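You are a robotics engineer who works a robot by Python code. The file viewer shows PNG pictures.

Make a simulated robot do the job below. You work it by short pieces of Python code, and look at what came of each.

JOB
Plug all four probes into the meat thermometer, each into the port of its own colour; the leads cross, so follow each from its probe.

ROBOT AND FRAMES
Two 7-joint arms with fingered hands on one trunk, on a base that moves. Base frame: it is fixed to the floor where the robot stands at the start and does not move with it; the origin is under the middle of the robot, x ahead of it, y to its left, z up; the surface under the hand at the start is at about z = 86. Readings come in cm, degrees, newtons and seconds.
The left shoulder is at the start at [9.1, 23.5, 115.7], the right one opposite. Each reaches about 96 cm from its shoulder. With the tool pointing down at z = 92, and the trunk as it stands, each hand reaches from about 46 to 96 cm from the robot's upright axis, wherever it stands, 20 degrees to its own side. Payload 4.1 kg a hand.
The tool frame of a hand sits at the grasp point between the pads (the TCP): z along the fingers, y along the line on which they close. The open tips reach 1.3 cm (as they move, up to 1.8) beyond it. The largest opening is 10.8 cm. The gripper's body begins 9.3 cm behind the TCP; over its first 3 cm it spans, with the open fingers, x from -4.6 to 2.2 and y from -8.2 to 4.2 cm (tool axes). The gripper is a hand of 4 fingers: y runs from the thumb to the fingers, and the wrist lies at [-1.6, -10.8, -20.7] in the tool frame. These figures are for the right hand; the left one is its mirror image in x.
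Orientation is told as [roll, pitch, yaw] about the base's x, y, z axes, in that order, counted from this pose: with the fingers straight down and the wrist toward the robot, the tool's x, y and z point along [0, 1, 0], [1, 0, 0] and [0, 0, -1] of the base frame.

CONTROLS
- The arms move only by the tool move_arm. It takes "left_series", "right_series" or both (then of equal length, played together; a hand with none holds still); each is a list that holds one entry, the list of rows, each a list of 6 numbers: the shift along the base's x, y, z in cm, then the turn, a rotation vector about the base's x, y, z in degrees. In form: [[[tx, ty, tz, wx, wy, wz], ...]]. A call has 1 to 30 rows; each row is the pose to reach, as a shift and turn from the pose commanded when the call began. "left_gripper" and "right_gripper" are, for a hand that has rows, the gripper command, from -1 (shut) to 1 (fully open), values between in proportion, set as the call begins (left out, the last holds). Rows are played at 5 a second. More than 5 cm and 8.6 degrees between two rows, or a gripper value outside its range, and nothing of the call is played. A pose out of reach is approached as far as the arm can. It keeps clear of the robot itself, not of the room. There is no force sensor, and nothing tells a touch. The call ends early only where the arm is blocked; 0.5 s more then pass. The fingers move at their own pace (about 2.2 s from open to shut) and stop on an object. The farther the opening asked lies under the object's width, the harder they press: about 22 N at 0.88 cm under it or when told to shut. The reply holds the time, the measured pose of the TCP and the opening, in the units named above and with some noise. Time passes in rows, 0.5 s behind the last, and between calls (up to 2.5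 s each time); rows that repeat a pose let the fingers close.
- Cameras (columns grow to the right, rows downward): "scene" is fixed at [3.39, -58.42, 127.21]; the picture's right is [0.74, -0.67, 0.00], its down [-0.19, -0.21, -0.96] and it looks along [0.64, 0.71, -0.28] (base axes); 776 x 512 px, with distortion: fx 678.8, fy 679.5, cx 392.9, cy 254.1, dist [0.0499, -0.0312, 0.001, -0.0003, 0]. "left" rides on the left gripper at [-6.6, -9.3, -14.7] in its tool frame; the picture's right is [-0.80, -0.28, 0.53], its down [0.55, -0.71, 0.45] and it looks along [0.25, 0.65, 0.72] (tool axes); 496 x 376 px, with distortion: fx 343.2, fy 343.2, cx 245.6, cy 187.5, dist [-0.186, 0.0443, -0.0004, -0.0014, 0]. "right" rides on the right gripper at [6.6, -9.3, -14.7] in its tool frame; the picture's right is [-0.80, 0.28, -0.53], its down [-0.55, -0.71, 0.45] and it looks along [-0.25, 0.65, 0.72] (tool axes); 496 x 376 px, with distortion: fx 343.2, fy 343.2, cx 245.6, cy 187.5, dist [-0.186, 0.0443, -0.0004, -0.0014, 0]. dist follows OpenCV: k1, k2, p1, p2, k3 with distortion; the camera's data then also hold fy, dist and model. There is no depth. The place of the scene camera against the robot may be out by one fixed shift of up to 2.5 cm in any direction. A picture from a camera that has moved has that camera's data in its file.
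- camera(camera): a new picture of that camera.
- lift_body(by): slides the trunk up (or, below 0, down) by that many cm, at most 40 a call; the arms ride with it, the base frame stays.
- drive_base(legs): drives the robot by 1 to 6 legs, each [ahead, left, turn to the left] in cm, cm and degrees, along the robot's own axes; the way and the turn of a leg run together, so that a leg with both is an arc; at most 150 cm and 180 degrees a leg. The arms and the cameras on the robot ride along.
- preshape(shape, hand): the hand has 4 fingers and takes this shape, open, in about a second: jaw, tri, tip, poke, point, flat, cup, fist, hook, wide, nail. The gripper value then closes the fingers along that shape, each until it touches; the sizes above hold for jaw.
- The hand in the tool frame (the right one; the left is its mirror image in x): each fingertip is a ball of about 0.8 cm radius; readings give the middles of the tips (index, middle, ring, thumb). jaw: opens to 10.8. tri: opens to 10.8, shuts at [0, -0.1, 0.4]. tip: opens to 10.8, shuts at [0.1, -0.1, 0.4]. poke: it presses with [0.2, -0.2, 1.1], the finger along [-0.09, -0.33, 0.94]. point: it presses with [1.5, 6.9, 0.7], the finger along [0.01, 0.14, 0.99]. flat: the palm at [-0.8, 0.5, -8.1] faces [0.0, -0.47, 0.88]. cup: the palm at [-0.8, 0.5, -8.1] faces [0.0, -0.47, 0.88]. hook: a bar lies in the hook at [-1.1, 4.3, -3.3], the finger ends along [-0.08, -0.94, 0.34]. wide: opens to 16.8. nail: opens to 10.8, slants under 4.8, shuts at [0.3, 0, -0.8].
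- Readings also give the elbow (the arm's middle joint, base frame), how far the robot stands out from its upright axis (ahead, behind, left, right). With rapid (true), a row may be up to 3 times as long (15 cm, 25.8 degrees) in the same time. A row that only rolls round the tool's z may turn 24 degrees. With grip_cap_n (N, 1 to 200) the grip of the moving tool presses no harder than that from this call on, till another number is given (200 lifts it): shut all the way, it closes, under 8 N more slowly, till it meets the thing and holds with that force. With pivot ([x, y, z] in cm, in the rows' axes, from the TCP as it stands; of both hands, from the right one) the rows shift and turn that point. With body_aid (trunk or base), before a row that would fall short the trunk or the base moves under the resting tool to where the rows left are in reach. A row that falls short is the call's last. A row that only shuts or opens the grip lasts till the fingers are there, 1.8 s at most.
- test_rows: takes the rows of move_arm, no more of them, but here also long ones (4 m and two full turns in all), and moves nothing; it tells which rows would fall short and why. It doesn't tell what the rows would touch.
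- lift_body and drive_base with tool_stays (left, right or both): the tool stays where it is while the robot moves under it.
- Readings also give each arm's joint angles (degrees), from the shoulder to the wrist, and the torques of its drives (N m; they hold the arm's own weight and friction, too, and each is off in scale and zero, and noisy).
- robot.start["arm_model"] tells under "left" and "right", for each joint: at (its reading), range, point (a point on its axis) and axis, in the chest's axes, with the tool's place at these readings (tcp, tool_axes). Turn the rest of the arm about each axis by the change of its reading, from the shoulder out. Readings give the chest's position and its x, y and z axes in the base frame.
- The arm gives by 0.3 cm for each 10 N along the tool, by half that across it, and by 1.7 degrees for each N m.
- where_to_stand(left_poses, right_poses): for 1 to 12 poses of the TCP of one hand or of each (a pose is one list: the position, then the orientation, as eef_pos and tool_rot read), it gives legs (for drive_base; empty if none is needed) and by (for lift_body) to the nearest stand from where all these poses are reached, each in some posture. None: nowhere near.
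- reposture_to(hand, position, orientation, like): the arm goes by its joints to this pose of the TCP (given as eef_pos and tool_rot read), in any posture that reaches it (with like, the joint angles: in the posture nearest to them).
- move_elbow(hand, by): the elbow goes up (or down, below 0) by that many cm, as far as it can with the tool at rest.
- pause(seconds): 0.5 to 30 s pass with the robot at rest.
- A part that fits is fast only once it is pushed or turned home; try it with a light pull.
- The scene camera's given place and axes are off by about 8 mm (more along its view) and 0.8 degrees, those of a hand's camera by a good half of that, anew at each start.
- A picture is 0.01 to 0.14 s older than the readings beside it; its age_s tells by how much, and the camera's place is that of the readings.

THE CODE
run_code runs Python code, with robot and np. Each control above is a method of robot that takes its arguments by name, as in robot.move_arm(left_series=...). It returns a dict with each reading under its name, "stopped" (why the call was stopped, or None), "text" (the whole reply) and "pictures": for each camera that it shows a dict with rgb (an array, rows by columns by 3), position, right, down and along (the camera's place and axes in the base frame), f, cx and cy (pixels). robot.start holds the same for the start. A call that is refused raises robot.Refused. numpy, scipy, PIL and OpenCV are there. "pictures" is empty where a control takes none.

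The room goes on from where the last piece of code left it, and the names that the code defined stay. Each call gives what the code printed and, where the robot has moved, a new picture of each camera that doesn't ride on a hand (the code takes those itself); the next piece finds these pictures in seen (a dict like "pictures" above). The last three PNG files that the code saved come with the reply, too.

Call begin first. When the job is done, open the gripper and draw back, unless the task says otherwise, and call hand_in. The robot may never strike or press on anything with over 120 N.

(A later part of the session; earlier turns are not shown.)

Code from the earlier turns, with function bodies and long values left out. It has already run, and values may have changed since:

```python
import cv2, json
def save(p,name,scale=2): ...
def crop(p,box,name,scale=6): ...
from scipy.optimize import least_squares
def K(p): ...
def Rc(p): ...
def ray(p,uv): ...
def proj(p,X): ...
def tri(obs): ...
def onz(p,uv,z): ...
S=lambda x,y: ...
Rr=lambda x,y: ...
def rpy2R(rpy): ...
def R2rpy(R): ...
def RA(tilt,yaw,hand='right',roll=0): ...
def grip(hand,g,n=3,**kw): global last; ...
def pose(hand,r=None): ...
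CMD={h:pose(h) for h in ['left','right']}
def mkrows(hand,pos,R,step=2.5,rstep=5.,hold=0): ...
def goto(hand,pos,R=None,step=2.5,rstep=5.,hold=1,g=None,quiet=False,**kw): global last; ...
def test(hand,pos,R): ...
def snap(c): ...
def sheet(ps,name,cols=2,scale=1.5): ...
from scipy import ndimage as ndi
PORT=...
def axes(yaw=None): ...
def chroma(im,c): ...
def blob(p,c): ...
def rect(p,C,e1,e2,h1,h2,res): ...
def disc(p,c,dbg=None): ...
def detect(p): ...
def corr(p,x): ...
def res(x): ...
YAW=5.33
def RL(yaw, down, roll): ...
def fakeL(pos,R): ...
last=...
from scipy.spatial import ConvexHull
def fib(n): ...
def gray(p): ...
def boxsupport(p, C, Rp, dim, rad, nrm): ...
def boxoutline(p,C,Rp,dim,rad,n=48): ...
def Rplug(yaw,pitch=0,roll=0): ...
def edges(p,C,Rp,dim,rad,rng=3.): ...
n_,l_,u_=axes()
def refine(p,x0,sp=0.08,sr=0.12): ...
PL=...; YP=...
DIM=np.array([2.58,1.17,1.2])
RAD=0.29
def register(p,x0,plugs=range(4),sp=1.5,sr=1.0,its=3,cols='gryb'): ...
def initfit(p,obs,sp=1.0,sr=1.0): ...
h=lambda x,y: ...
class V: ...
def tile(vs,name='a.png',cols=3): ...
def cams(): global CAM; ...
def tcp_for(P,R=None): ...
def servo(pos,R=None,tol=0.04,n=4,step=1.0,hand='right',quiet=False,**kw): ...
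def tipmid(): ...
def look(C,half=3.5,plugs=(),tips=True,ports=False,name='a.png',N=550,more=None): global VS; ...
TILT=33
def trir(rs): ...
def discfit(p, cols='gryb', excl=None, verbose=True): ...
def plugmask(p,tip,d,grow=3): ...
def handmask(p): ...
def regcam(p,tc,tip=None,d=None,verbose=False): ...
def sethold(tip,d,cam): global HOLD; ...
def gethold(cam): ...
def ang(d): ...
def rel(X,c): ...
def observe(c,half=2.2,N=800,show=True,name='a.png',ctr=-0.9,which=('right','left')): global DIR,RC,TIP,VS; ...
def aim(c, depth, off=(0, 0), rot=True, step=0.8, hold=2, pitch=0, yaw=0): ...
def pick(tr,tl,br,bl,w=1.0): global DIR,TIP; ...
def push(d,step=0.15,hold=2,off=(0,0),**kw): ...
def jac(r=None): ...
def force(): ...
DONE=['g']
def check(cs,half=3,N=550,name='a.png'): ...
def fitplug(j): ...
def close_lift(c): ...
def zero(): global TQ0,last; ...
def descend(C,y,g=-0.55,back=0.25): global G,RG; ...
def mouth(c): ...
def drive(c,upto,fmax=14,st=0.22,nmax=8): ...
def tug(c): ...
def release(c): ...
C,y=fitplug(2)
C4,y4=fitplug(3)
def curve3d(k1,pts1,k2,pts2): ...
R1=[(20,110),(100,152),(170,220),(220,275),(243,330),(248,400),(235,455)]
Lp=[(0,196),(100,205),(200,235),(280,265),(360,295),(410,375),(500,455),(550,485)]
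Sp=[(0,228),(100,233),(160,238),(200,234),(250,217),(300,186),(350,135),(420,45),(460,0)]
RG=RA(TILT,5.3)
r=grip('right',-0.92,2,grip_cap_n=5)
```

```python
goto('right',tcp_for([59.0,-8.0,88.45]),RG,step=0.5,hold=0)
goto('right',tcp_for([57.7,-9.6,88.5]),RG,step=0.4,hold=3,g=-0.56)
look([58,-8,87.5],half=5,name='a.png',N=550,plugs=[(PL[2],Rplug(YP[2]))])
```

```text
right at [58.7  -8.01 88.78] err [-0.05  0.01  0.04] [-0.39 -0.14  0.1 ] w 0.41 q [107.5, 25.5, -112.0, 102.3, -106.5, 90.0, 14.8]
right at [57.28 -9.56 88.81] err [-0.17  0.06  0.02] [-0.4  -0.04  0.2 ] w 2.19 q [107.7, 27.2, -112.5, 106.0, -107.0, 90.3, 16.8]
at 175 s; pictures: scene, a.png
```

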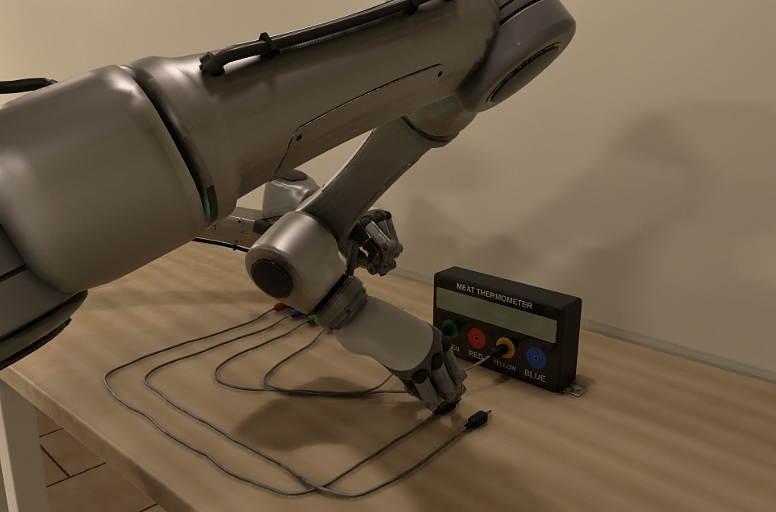

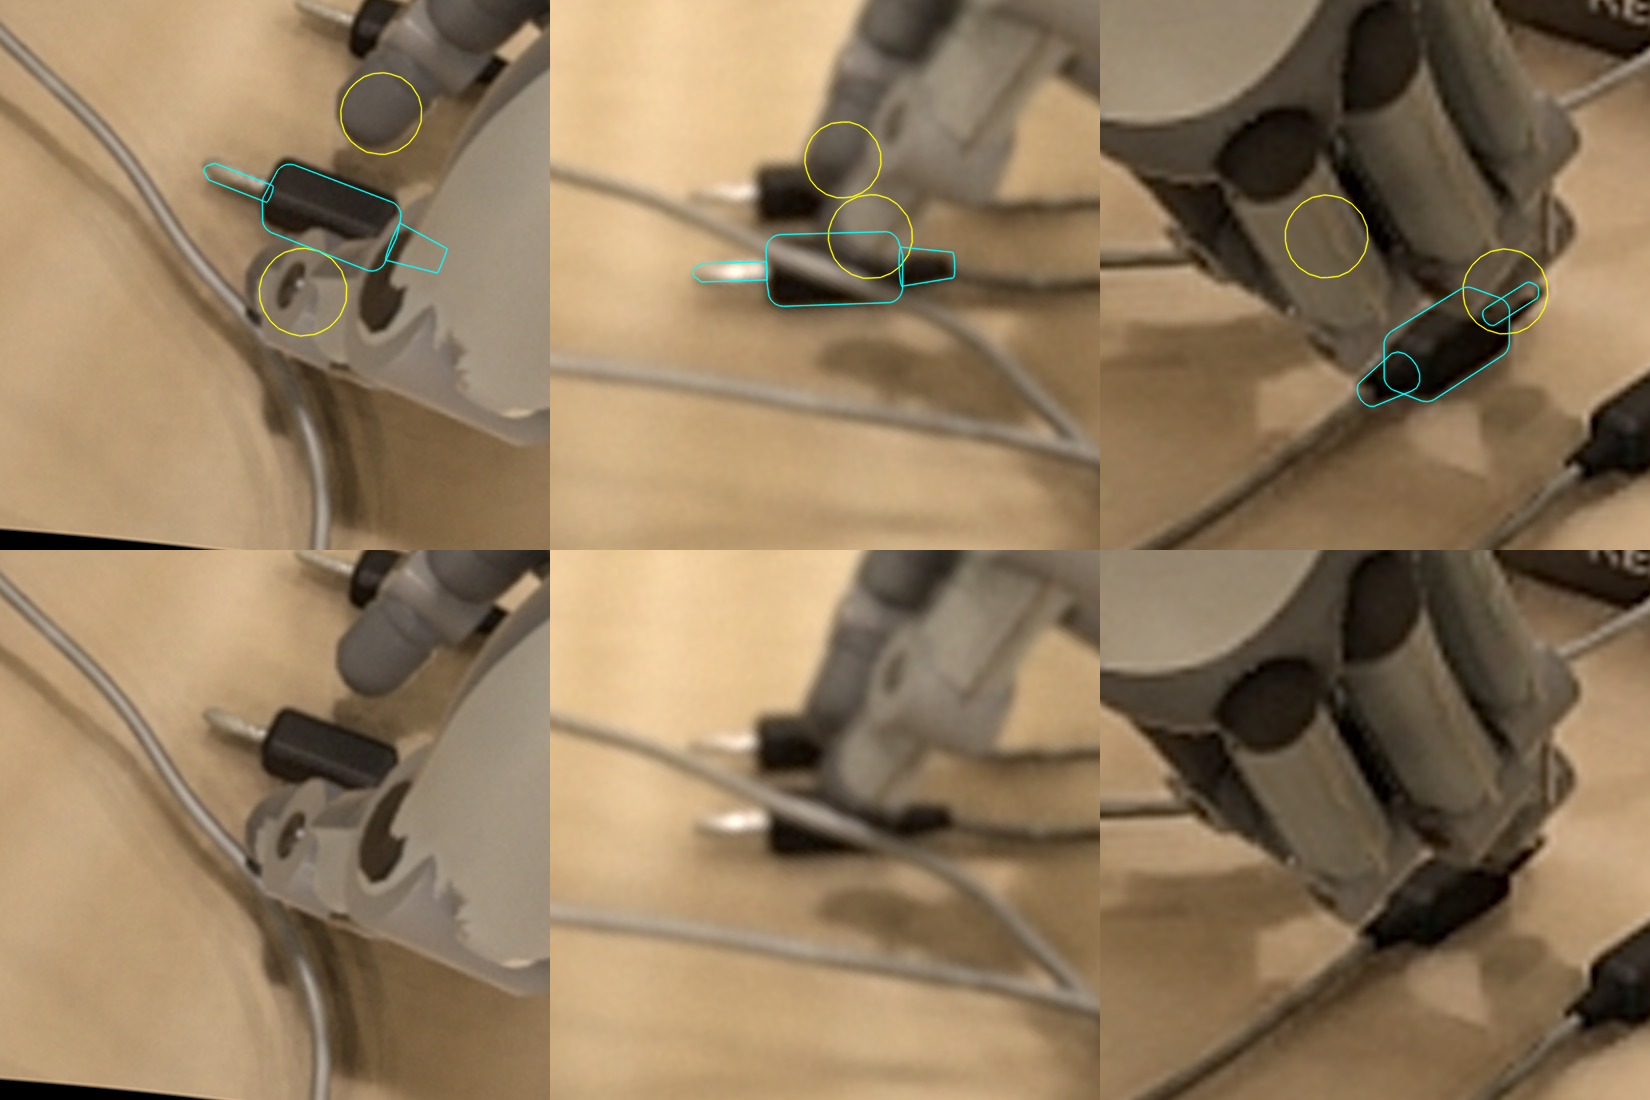

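```python
C=PL[2];y=5.3;G=C-0.25*Rplug(y)[:,0]
servo(tcp_for(G+[0,0.1,0.75]),step=0.25,n=1)
look(G+[0,1,0],half=3.5,name='a.png',N=550,plugs=[(PL[2],Rplug(YP[2]))])
```

```text
servo 0 at [57.29 -9.95 87.77] miss [-0.06 -0.1  -0.13] [ 0.2   0.02 -0.4 ] cmd-meas [0.24 0.04 0.11] w 2.19
at 176 s; pictures: scene, a.png
```

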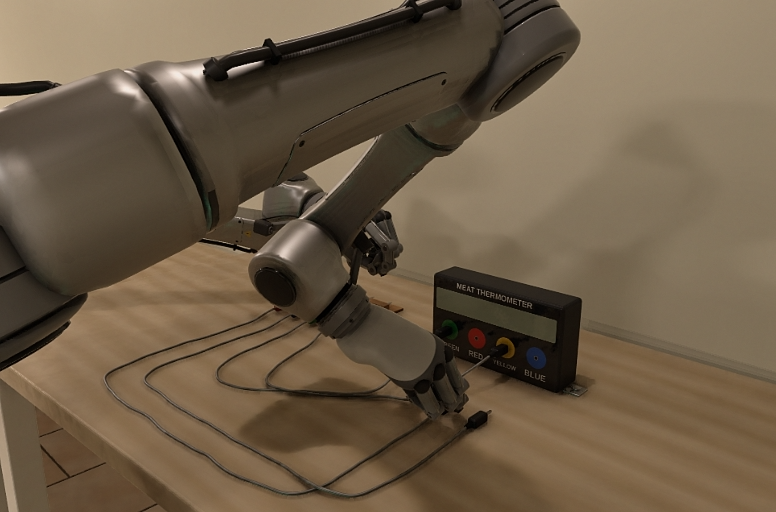

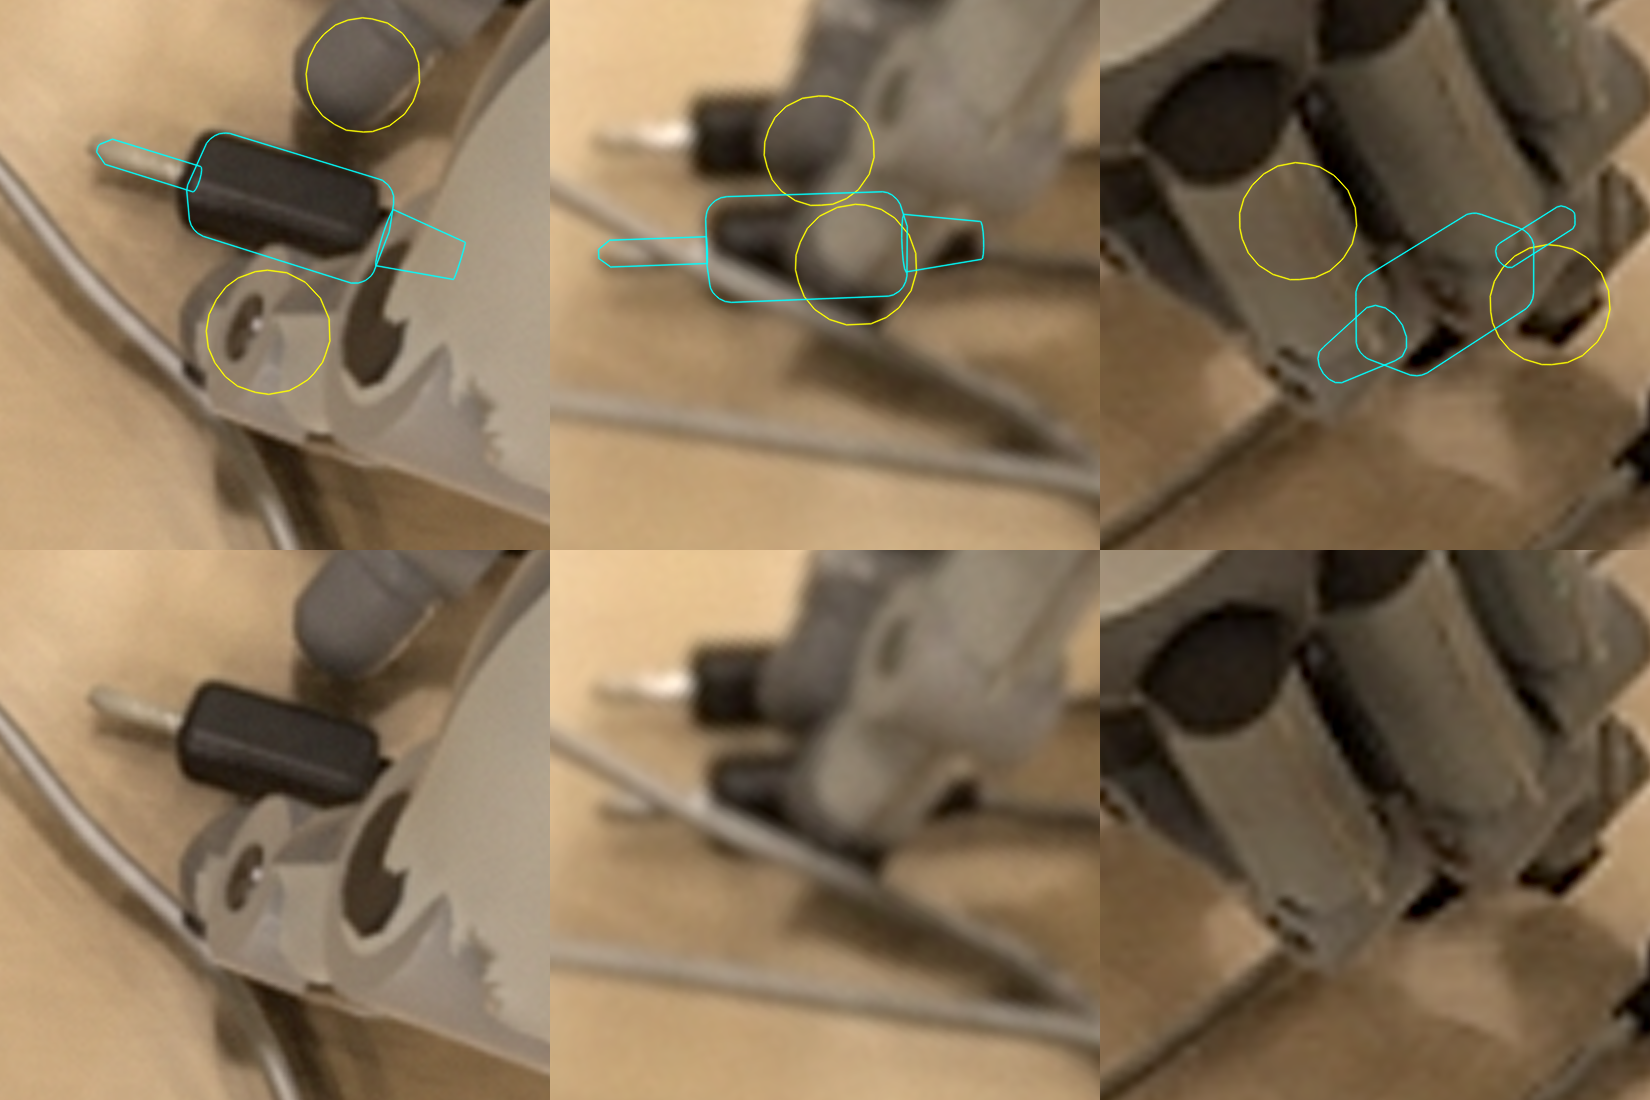

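```python
def touch(C,y):
    zero()
    for i in range(9):
        e=(tcp_for(G)-pose('right')[0])*0.4;e[2]=-0.12
        goto('right',CMD['right'][0]+e,hold=1,quiet=True)
        F=force();print('cmd z',CMD['right'][0][2].round(2),'tips',tipmid(),'F',F,last['right_fingertips'][0],last['right_fingertips'][3])
        if F[2]<-2.5: break
    look(G,plugs=[(C,Rplug(y))])
touch(C,y)
```

```text
cmd z 87.76 tips [57.58 -9.85 87.43] F [-0.25  0.25  0.65] [0.04, 1.89, 0.36] [-0.1, -2.02, 0.36]
cmd z 87.64 tips [57.62 -9.92 87.24] F [ 0.3  -0.08 -0.12] [0.04, 1.89, 0.36] [-0.1, -2.02, 0.36]
cmd z 87.52 tips [57.68 -9.79 87.13] F [-0.21  0.14  0.32] [0.04, 1.89, 0.36] [-0.1, -2.02, 0.36]
cmd z 87.4 tips [57.5  -9.79 87.1 ] F [-0.32  0.18 -0.89] [0.04, 1.89, 0.36] [-0.1, -2.02, 0.36]
cmd z 87.28 tips [57.49 -9.79 87.07] F [-1.15 -0.45 -4.81] [0.04, 1.89, 0.36] [-0.1, -2.02, 0.36]
at 180 s; pictures: scene, a.png
```

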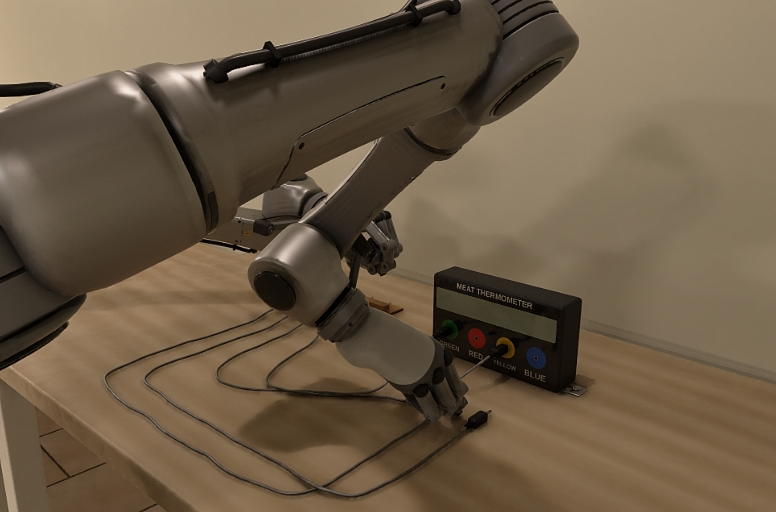

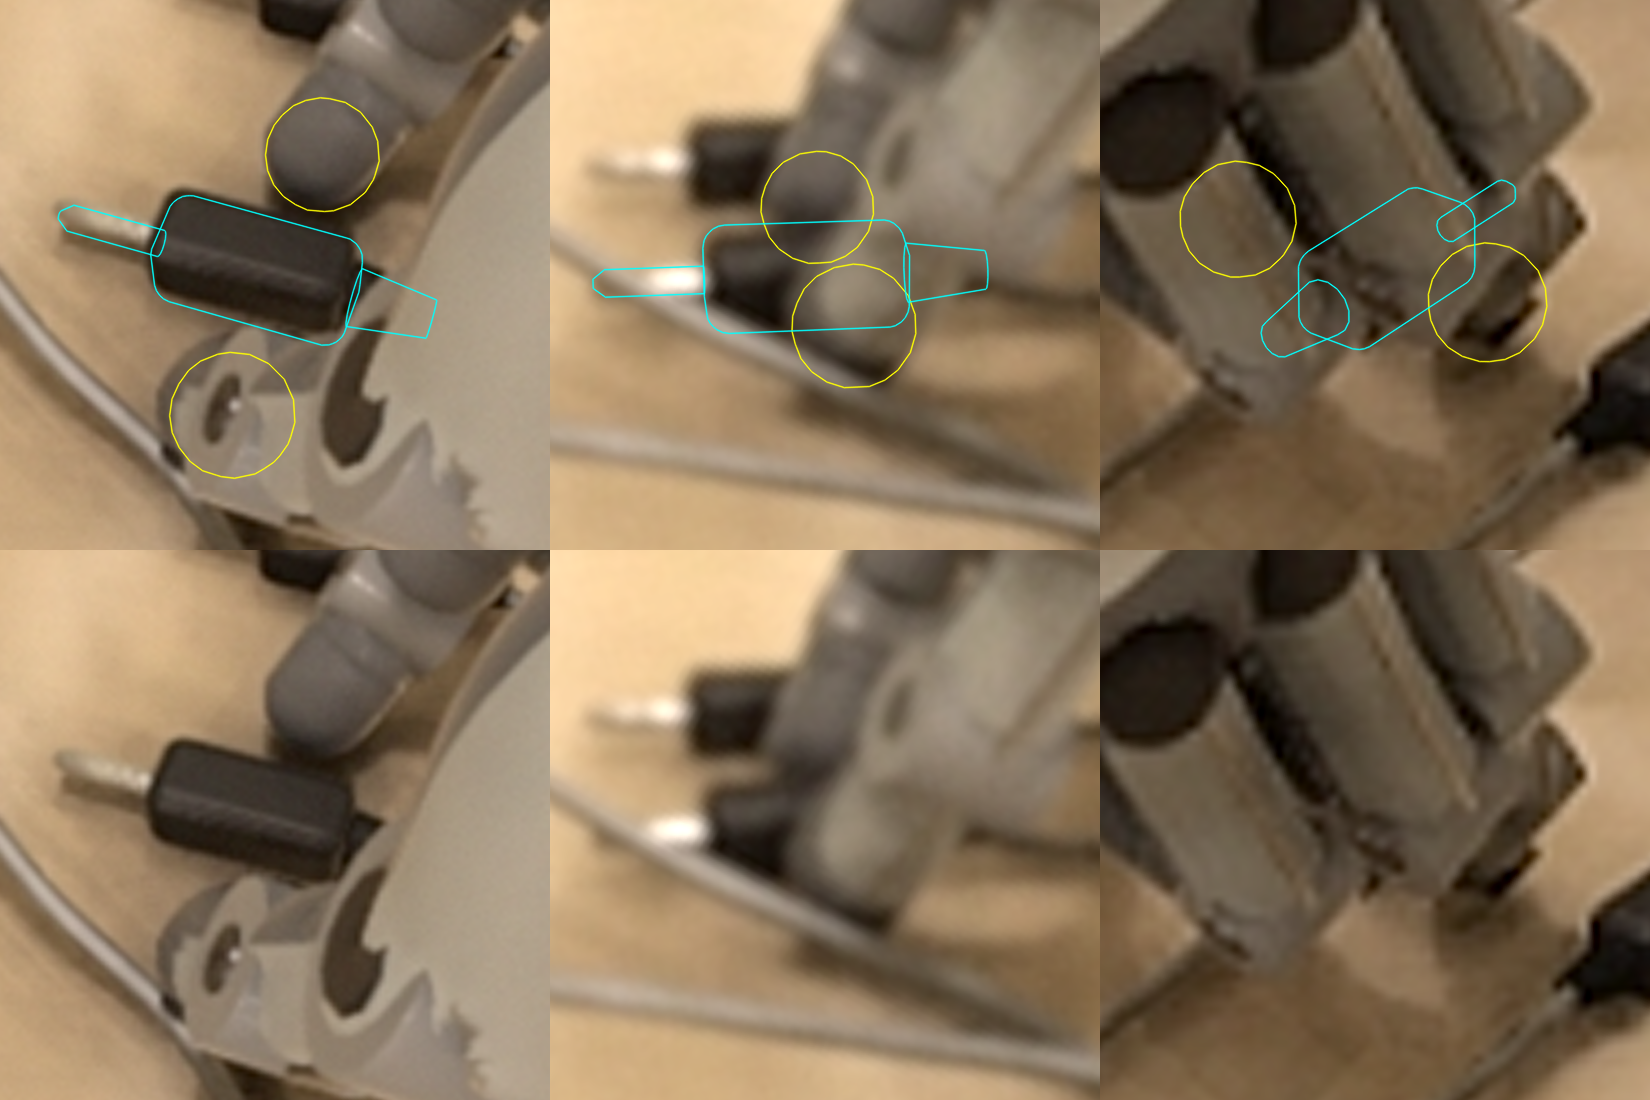

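```python
r=grip('right',-1,4,grip_cap_n=6);print(r['right_gripper_width'],r['right_fingertips'],r['right_eef_pos'],force())
goto('right',CMD['right'][0]+[0.0,0.0,0.8],step=0.3,hold=1);print(last['right_fingertips'])
for cap in (11,17):
    r=grip('right',-1,3,grip_cap_n=cap);print(r['right_gripper_width'],r['right_fingertips'])
look(G+[1,0.5,0.7],half=4,N=550,tips=False)
```

```text
0.47 [[0.09, 1.11, 0.33], [-0.86, -0.2, -6.17], [-2.72, -0.63, -6.9], [0.0, -1.21, 0.45]] [57.24, -9.77, 87.32] [ 0.52 -0.21 -2.71]
right at [57.34 -9.83 88.02] err [-0.09  0.14 -0.06] [-0.21  0.08 -0.2 ] w 0.26 q [106.8, 27.5, -112.7, 106.0, -107.5, 89.9, 17.4]
[[0.06, 1.26, 0.51], [-0.86, -0.34, -5.88], [-2.67, -0.66, -6.65], [0.0, -1.21, 0.45]]
0.17 [[0.1, 1.14, 0.48], [-0.89, -0.25, -6.1], [-2.66, -0.62, -6.87], [0.0, -1.21, 0.45]]
0.3 [[0.1, 1.14, 0.48], [-0.82, -0.19, -6.26], [-2.73, -0.6, -7.09], [0.0, -1.21, 0.45]]
at 184 s; pictures: scene, a.png
```

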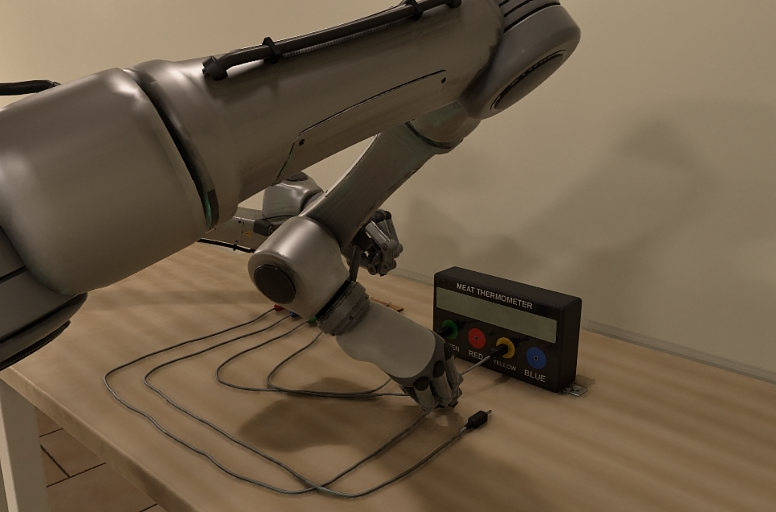

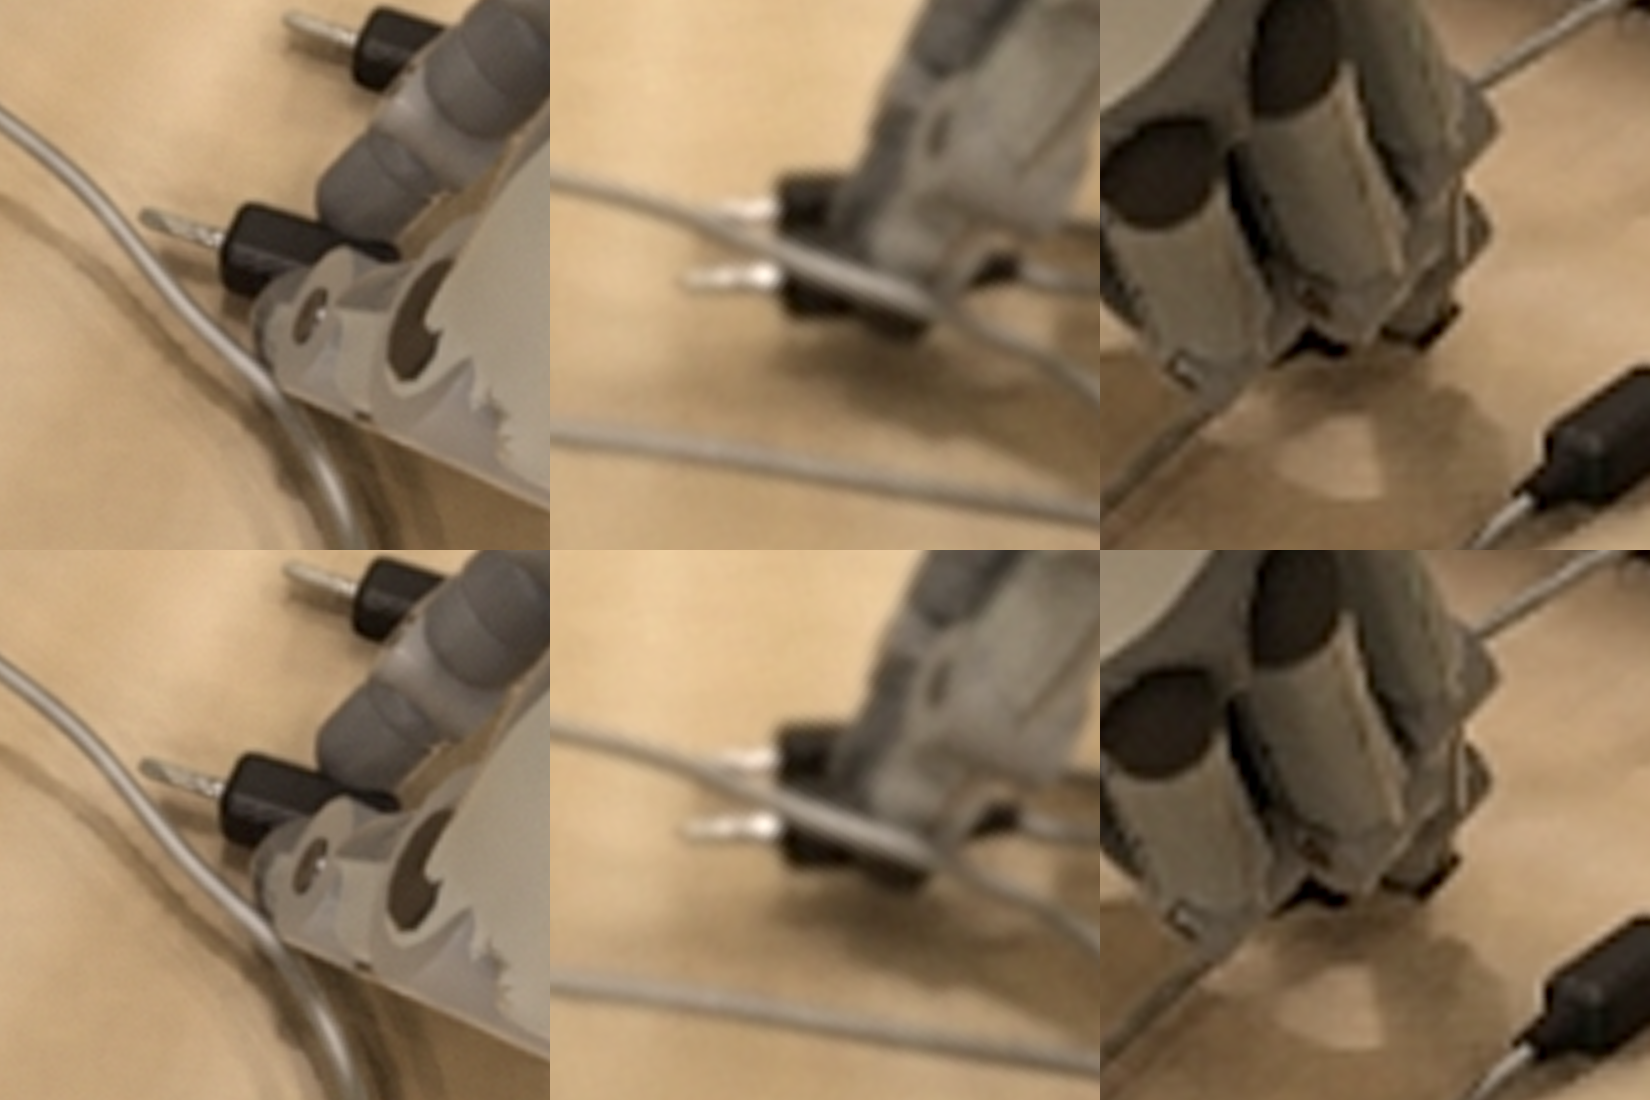

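```python
goto('right',CMD['right'][0]+[-1.2,-0.3,1.4],step=0.4,hold=0)
goto('right',CMD['right'][0]+[-0.3,0,2.0],step=0.5,hold=2)
look(tipmid()+[1.5,0.5,-1],half=5,N=550,tips=False)
```

```text
right at [ 56.22 -10.17  89.54] err [-0.01  0.1   0.06] [-0.3  -0.03 -0.2 ] w 0.2 q [108.6, 28.3, -112.8, 108.9, -106.2, 90.1, 18.9]
right at [ 55.97 -10.41  91.5 ] err [ 0.04 -0.14  0.02] [-0.3  -0.03 -0.2 ] w 0.2 q [110.5, 29.8, -111.8, 110.1, -104.7, 90.8, 17.8]
at 187 s; pictures: scene, a.png
```

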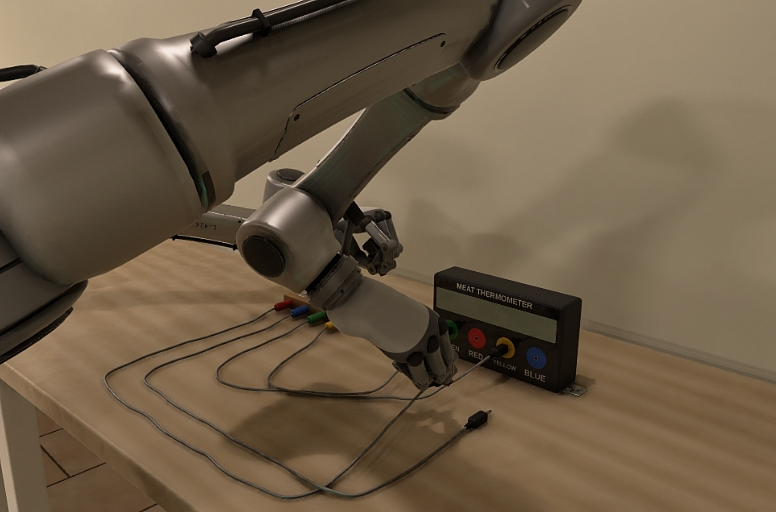

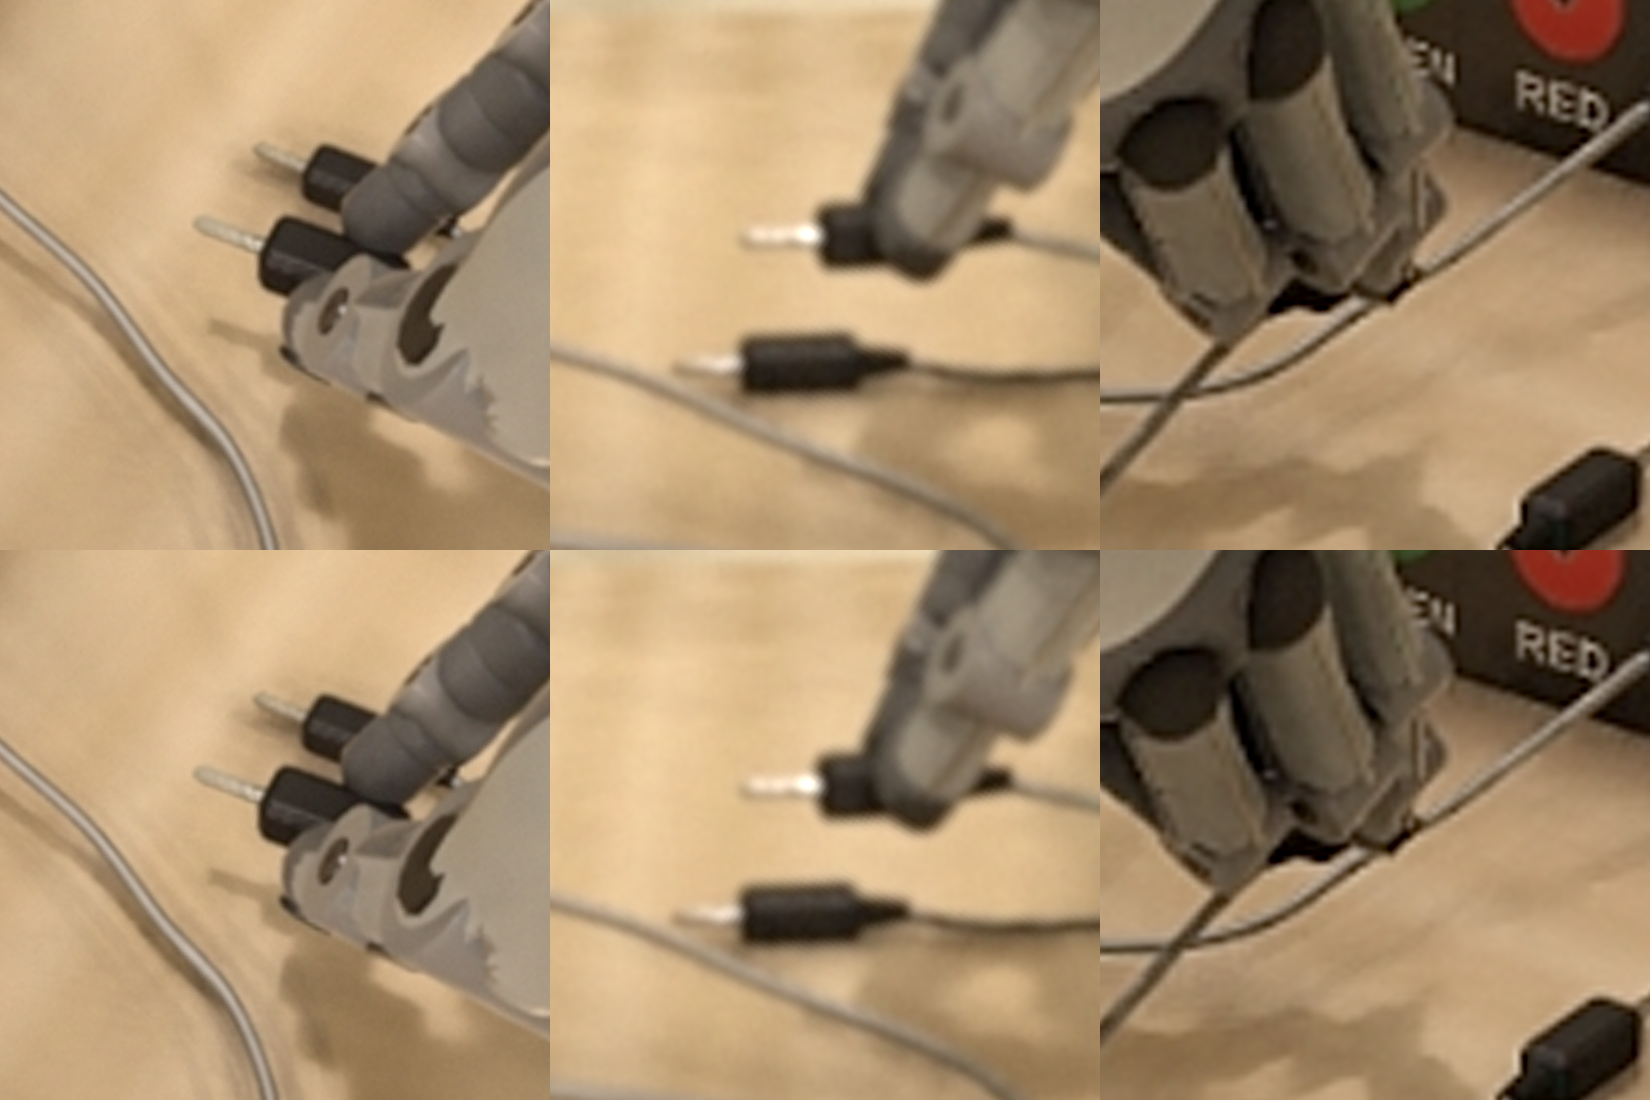

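```python
observe('r',show=False)
aim('r',-5.0,off=(0,1.2),rot=False,step=0.8)
observe('r',show=False)
aim('r',-2.8,rot=False,step=0.6)
observe('r',half=2.5,N=700)
```

```text
right {'y': [-0.74, -0.99], 'b': [-0.24, -0.83]}
left {'g': [-0.39, 0.49]}
tip rel port (in,left,up) [-11.13  -4.3    0.74] yaw,pitch [ 8.2 -0.1]
right at [61.48 -5.39 91.88] err [-0.15  0.03 -0.06] [-0.31  0.07 -0.3 ] w 0.2 q [109.8, 24.8, -109.8, 95.6, -103.2, 90.0, 8.2]
right {'g': [-2.95, -0.93], 'r': [-2.06, -0.99], 'y': [-1.75, -1.21], 'b': [-1.54, -0.83]}
left {'g': [-0.35, 0.17]}
tip rel port (in,left,up) [-5.14  0.01  1.2 ] yaw,pitch [ 8.1 -0. ]
right at [63.78 -5.15 90.8 ] err [-0.18  0.06  0.06] [-0.2  -0.02 -0.1 ] w 0.2 q [108.1, 23.7, -110.4, 90.7, -104.5, 88.5, 5.1]
right {'g': [-3.02, -0.25], 'r': [-2.1, -1.06], 'b': [-1.29, -1.25]}
left {'g': [-0.3, 0.63]}
tip rel port (in,left,up) [-2.7  -0.05 -0.03] yaw,pitch [8.1 0. ]
at 192 s; pictures: scene, a.png
```

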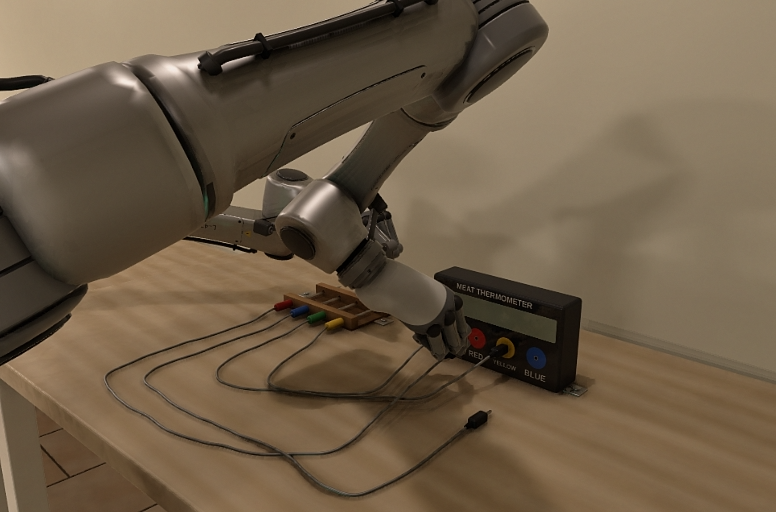

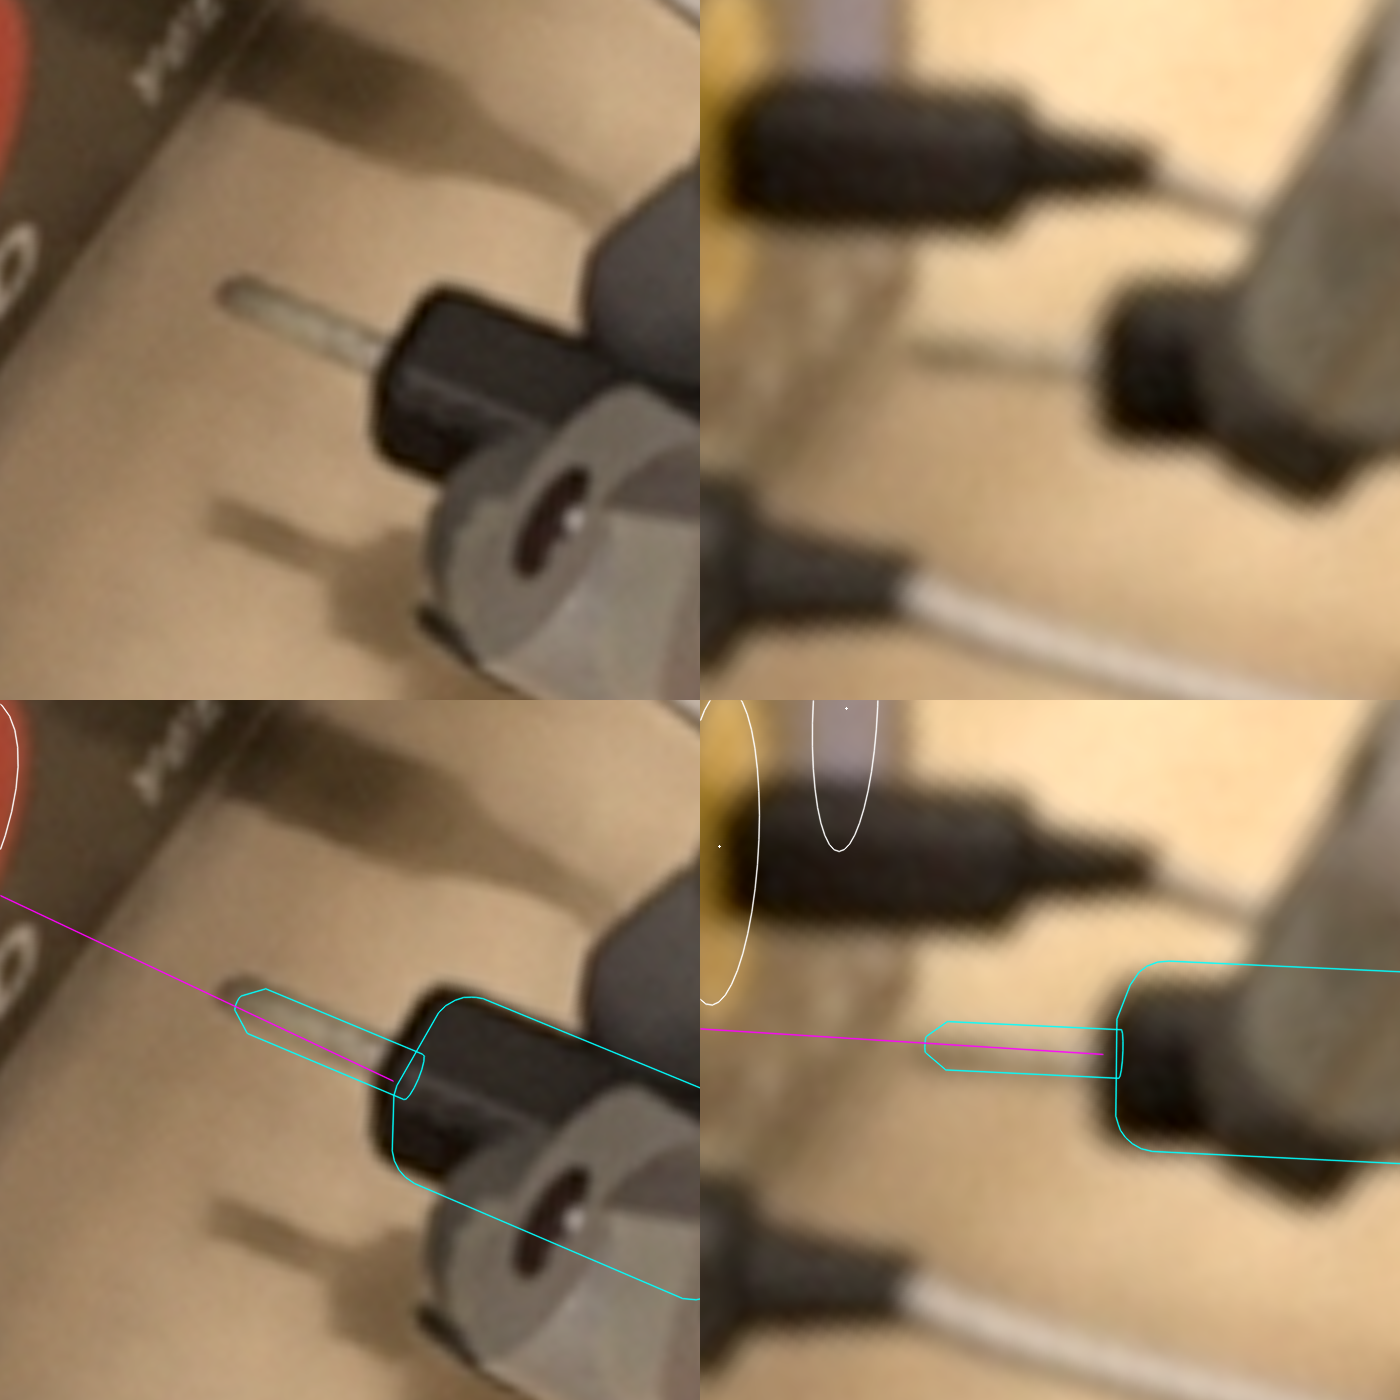

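```python
def regcam(p,tc,tip=None,d=None,verbose=False):
    ex=handmask(p);H,W=ex.shape
    if tip is not None: ex|=plugmask(p,tip,d,1 if p['cam']=='left' else 2)
    for c in DONE:
        m=np.zeros((H,W),np.uint8);S_=fib(100);uv=proj(p,PORT[c]-1.3*n_+(np.sign(S_)*(DIM/2-RAD)+S_*RAD)@Rplug(YAW).T)
        cv2.fillPoly(m,[np.round(uv[ConvexHull(uv).vertices]).astype(np.int32)],1);ex|=ndi.binary_dilation(m>0,iterations=2)
    th=np.linspace(0,2*np.pi,24,endpoint=False);cols=''
    for c in 'gryb':
        uv=np.round(proj(p,PORT[c]+1.37*(np.cos(th)[:,None]*l_+np.sin(th)[:,None]*u_))).astype(int)
        ins=(uv[:,0]>2)&(uv[:,0]<W-3)&(uv[:,1]>2)&(uv[:,1]<H-3)
        if ins.all() and (~ex[uv[:,1],uv[:,0]]).mean()>0.52 and not(p['cam']=='left' and c=='b'): cols+=c
    sh=discfit(p,cols,ex,verbose=False)
    if verbose: print(p['cam'],{c:np.round(v,2).tolist() for c,v in sh.items()})
    if not sh: return p
    obs={c:proj(p,PORT[c])[0]+v for c,v in sh.items()}
    ff=least_squares(lambda x:np.r_[np.concatenate([(proj(corr(p,x),PORT[c])[0]-uv)/(0.3 if c in DONE else 0.15) for c,uv in obs.items()]),x[:3]/0.08,x[3:]/0.2],np.zeros(6),loss='soft_l1',f_scale=2)
    return corr(p,ff.x)
pick((219,288),(210,348),(392,362),(402,360),0.8)
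aim('r',-1.5,step=0.5)
observe('r',half=2.0,N=600,name='b.png')
aim('r',-0.6,step=0.3,rot=False)
observe('r',half=1.8,N=700,ctr=-0.5)
```

```text
picked [67.24 -4.62 90.19] [0.037, 0.037] [0.036, 0.036] len 1.39 ang [8.1 0.9] change [ 0.17 -0.06 -0.05]
right at [64.82 -4.85 90.87] err [-0.15 -0.02  0.  ] [-0.17 -0.14 -0.05] w 0.2 q [107.5, 22.6, -109.9, 86.5, -102.7, 89.4, 3.5]
right {'g': [-1.4, -1.16], 'r': [-0.35, -1.93], 'y': [-0.24, -1.81], 'b': [-0.33, -1.48]}
left {'g': [-2.83, 2.51], 'r': [0.26, 1.25], 'y': [-0.05, -0.18]}
tip rel port (in,left,up) [-1.5  -0.   -0.04] yaw,pitch [5.5 0.3]
right at [65.87 -4.72 90.86] err [ 0.    0.02 -0.05] [-0.17 -0.14 -0.05] w 0.2 q [107.2, 22.2, -109.9, 84.3, -102.8, 89.1, 1.9]
right {'g': [-1.66, 0.99], 'r': [-0.12, -0.77], 'y': [0.39, -0.92], 'b': [-0.15, -0.18]}
left {'g': [-3.74, 2.03], 'r': [0.21, 1.28], 'y': [-0.43, -1.02]}
tip rel port (in,left,up) [-0.48  0.1  -0.03] yaw,pitch [5.5 0.2]
at 195 s; pictures: scene, b.png, a.png
```

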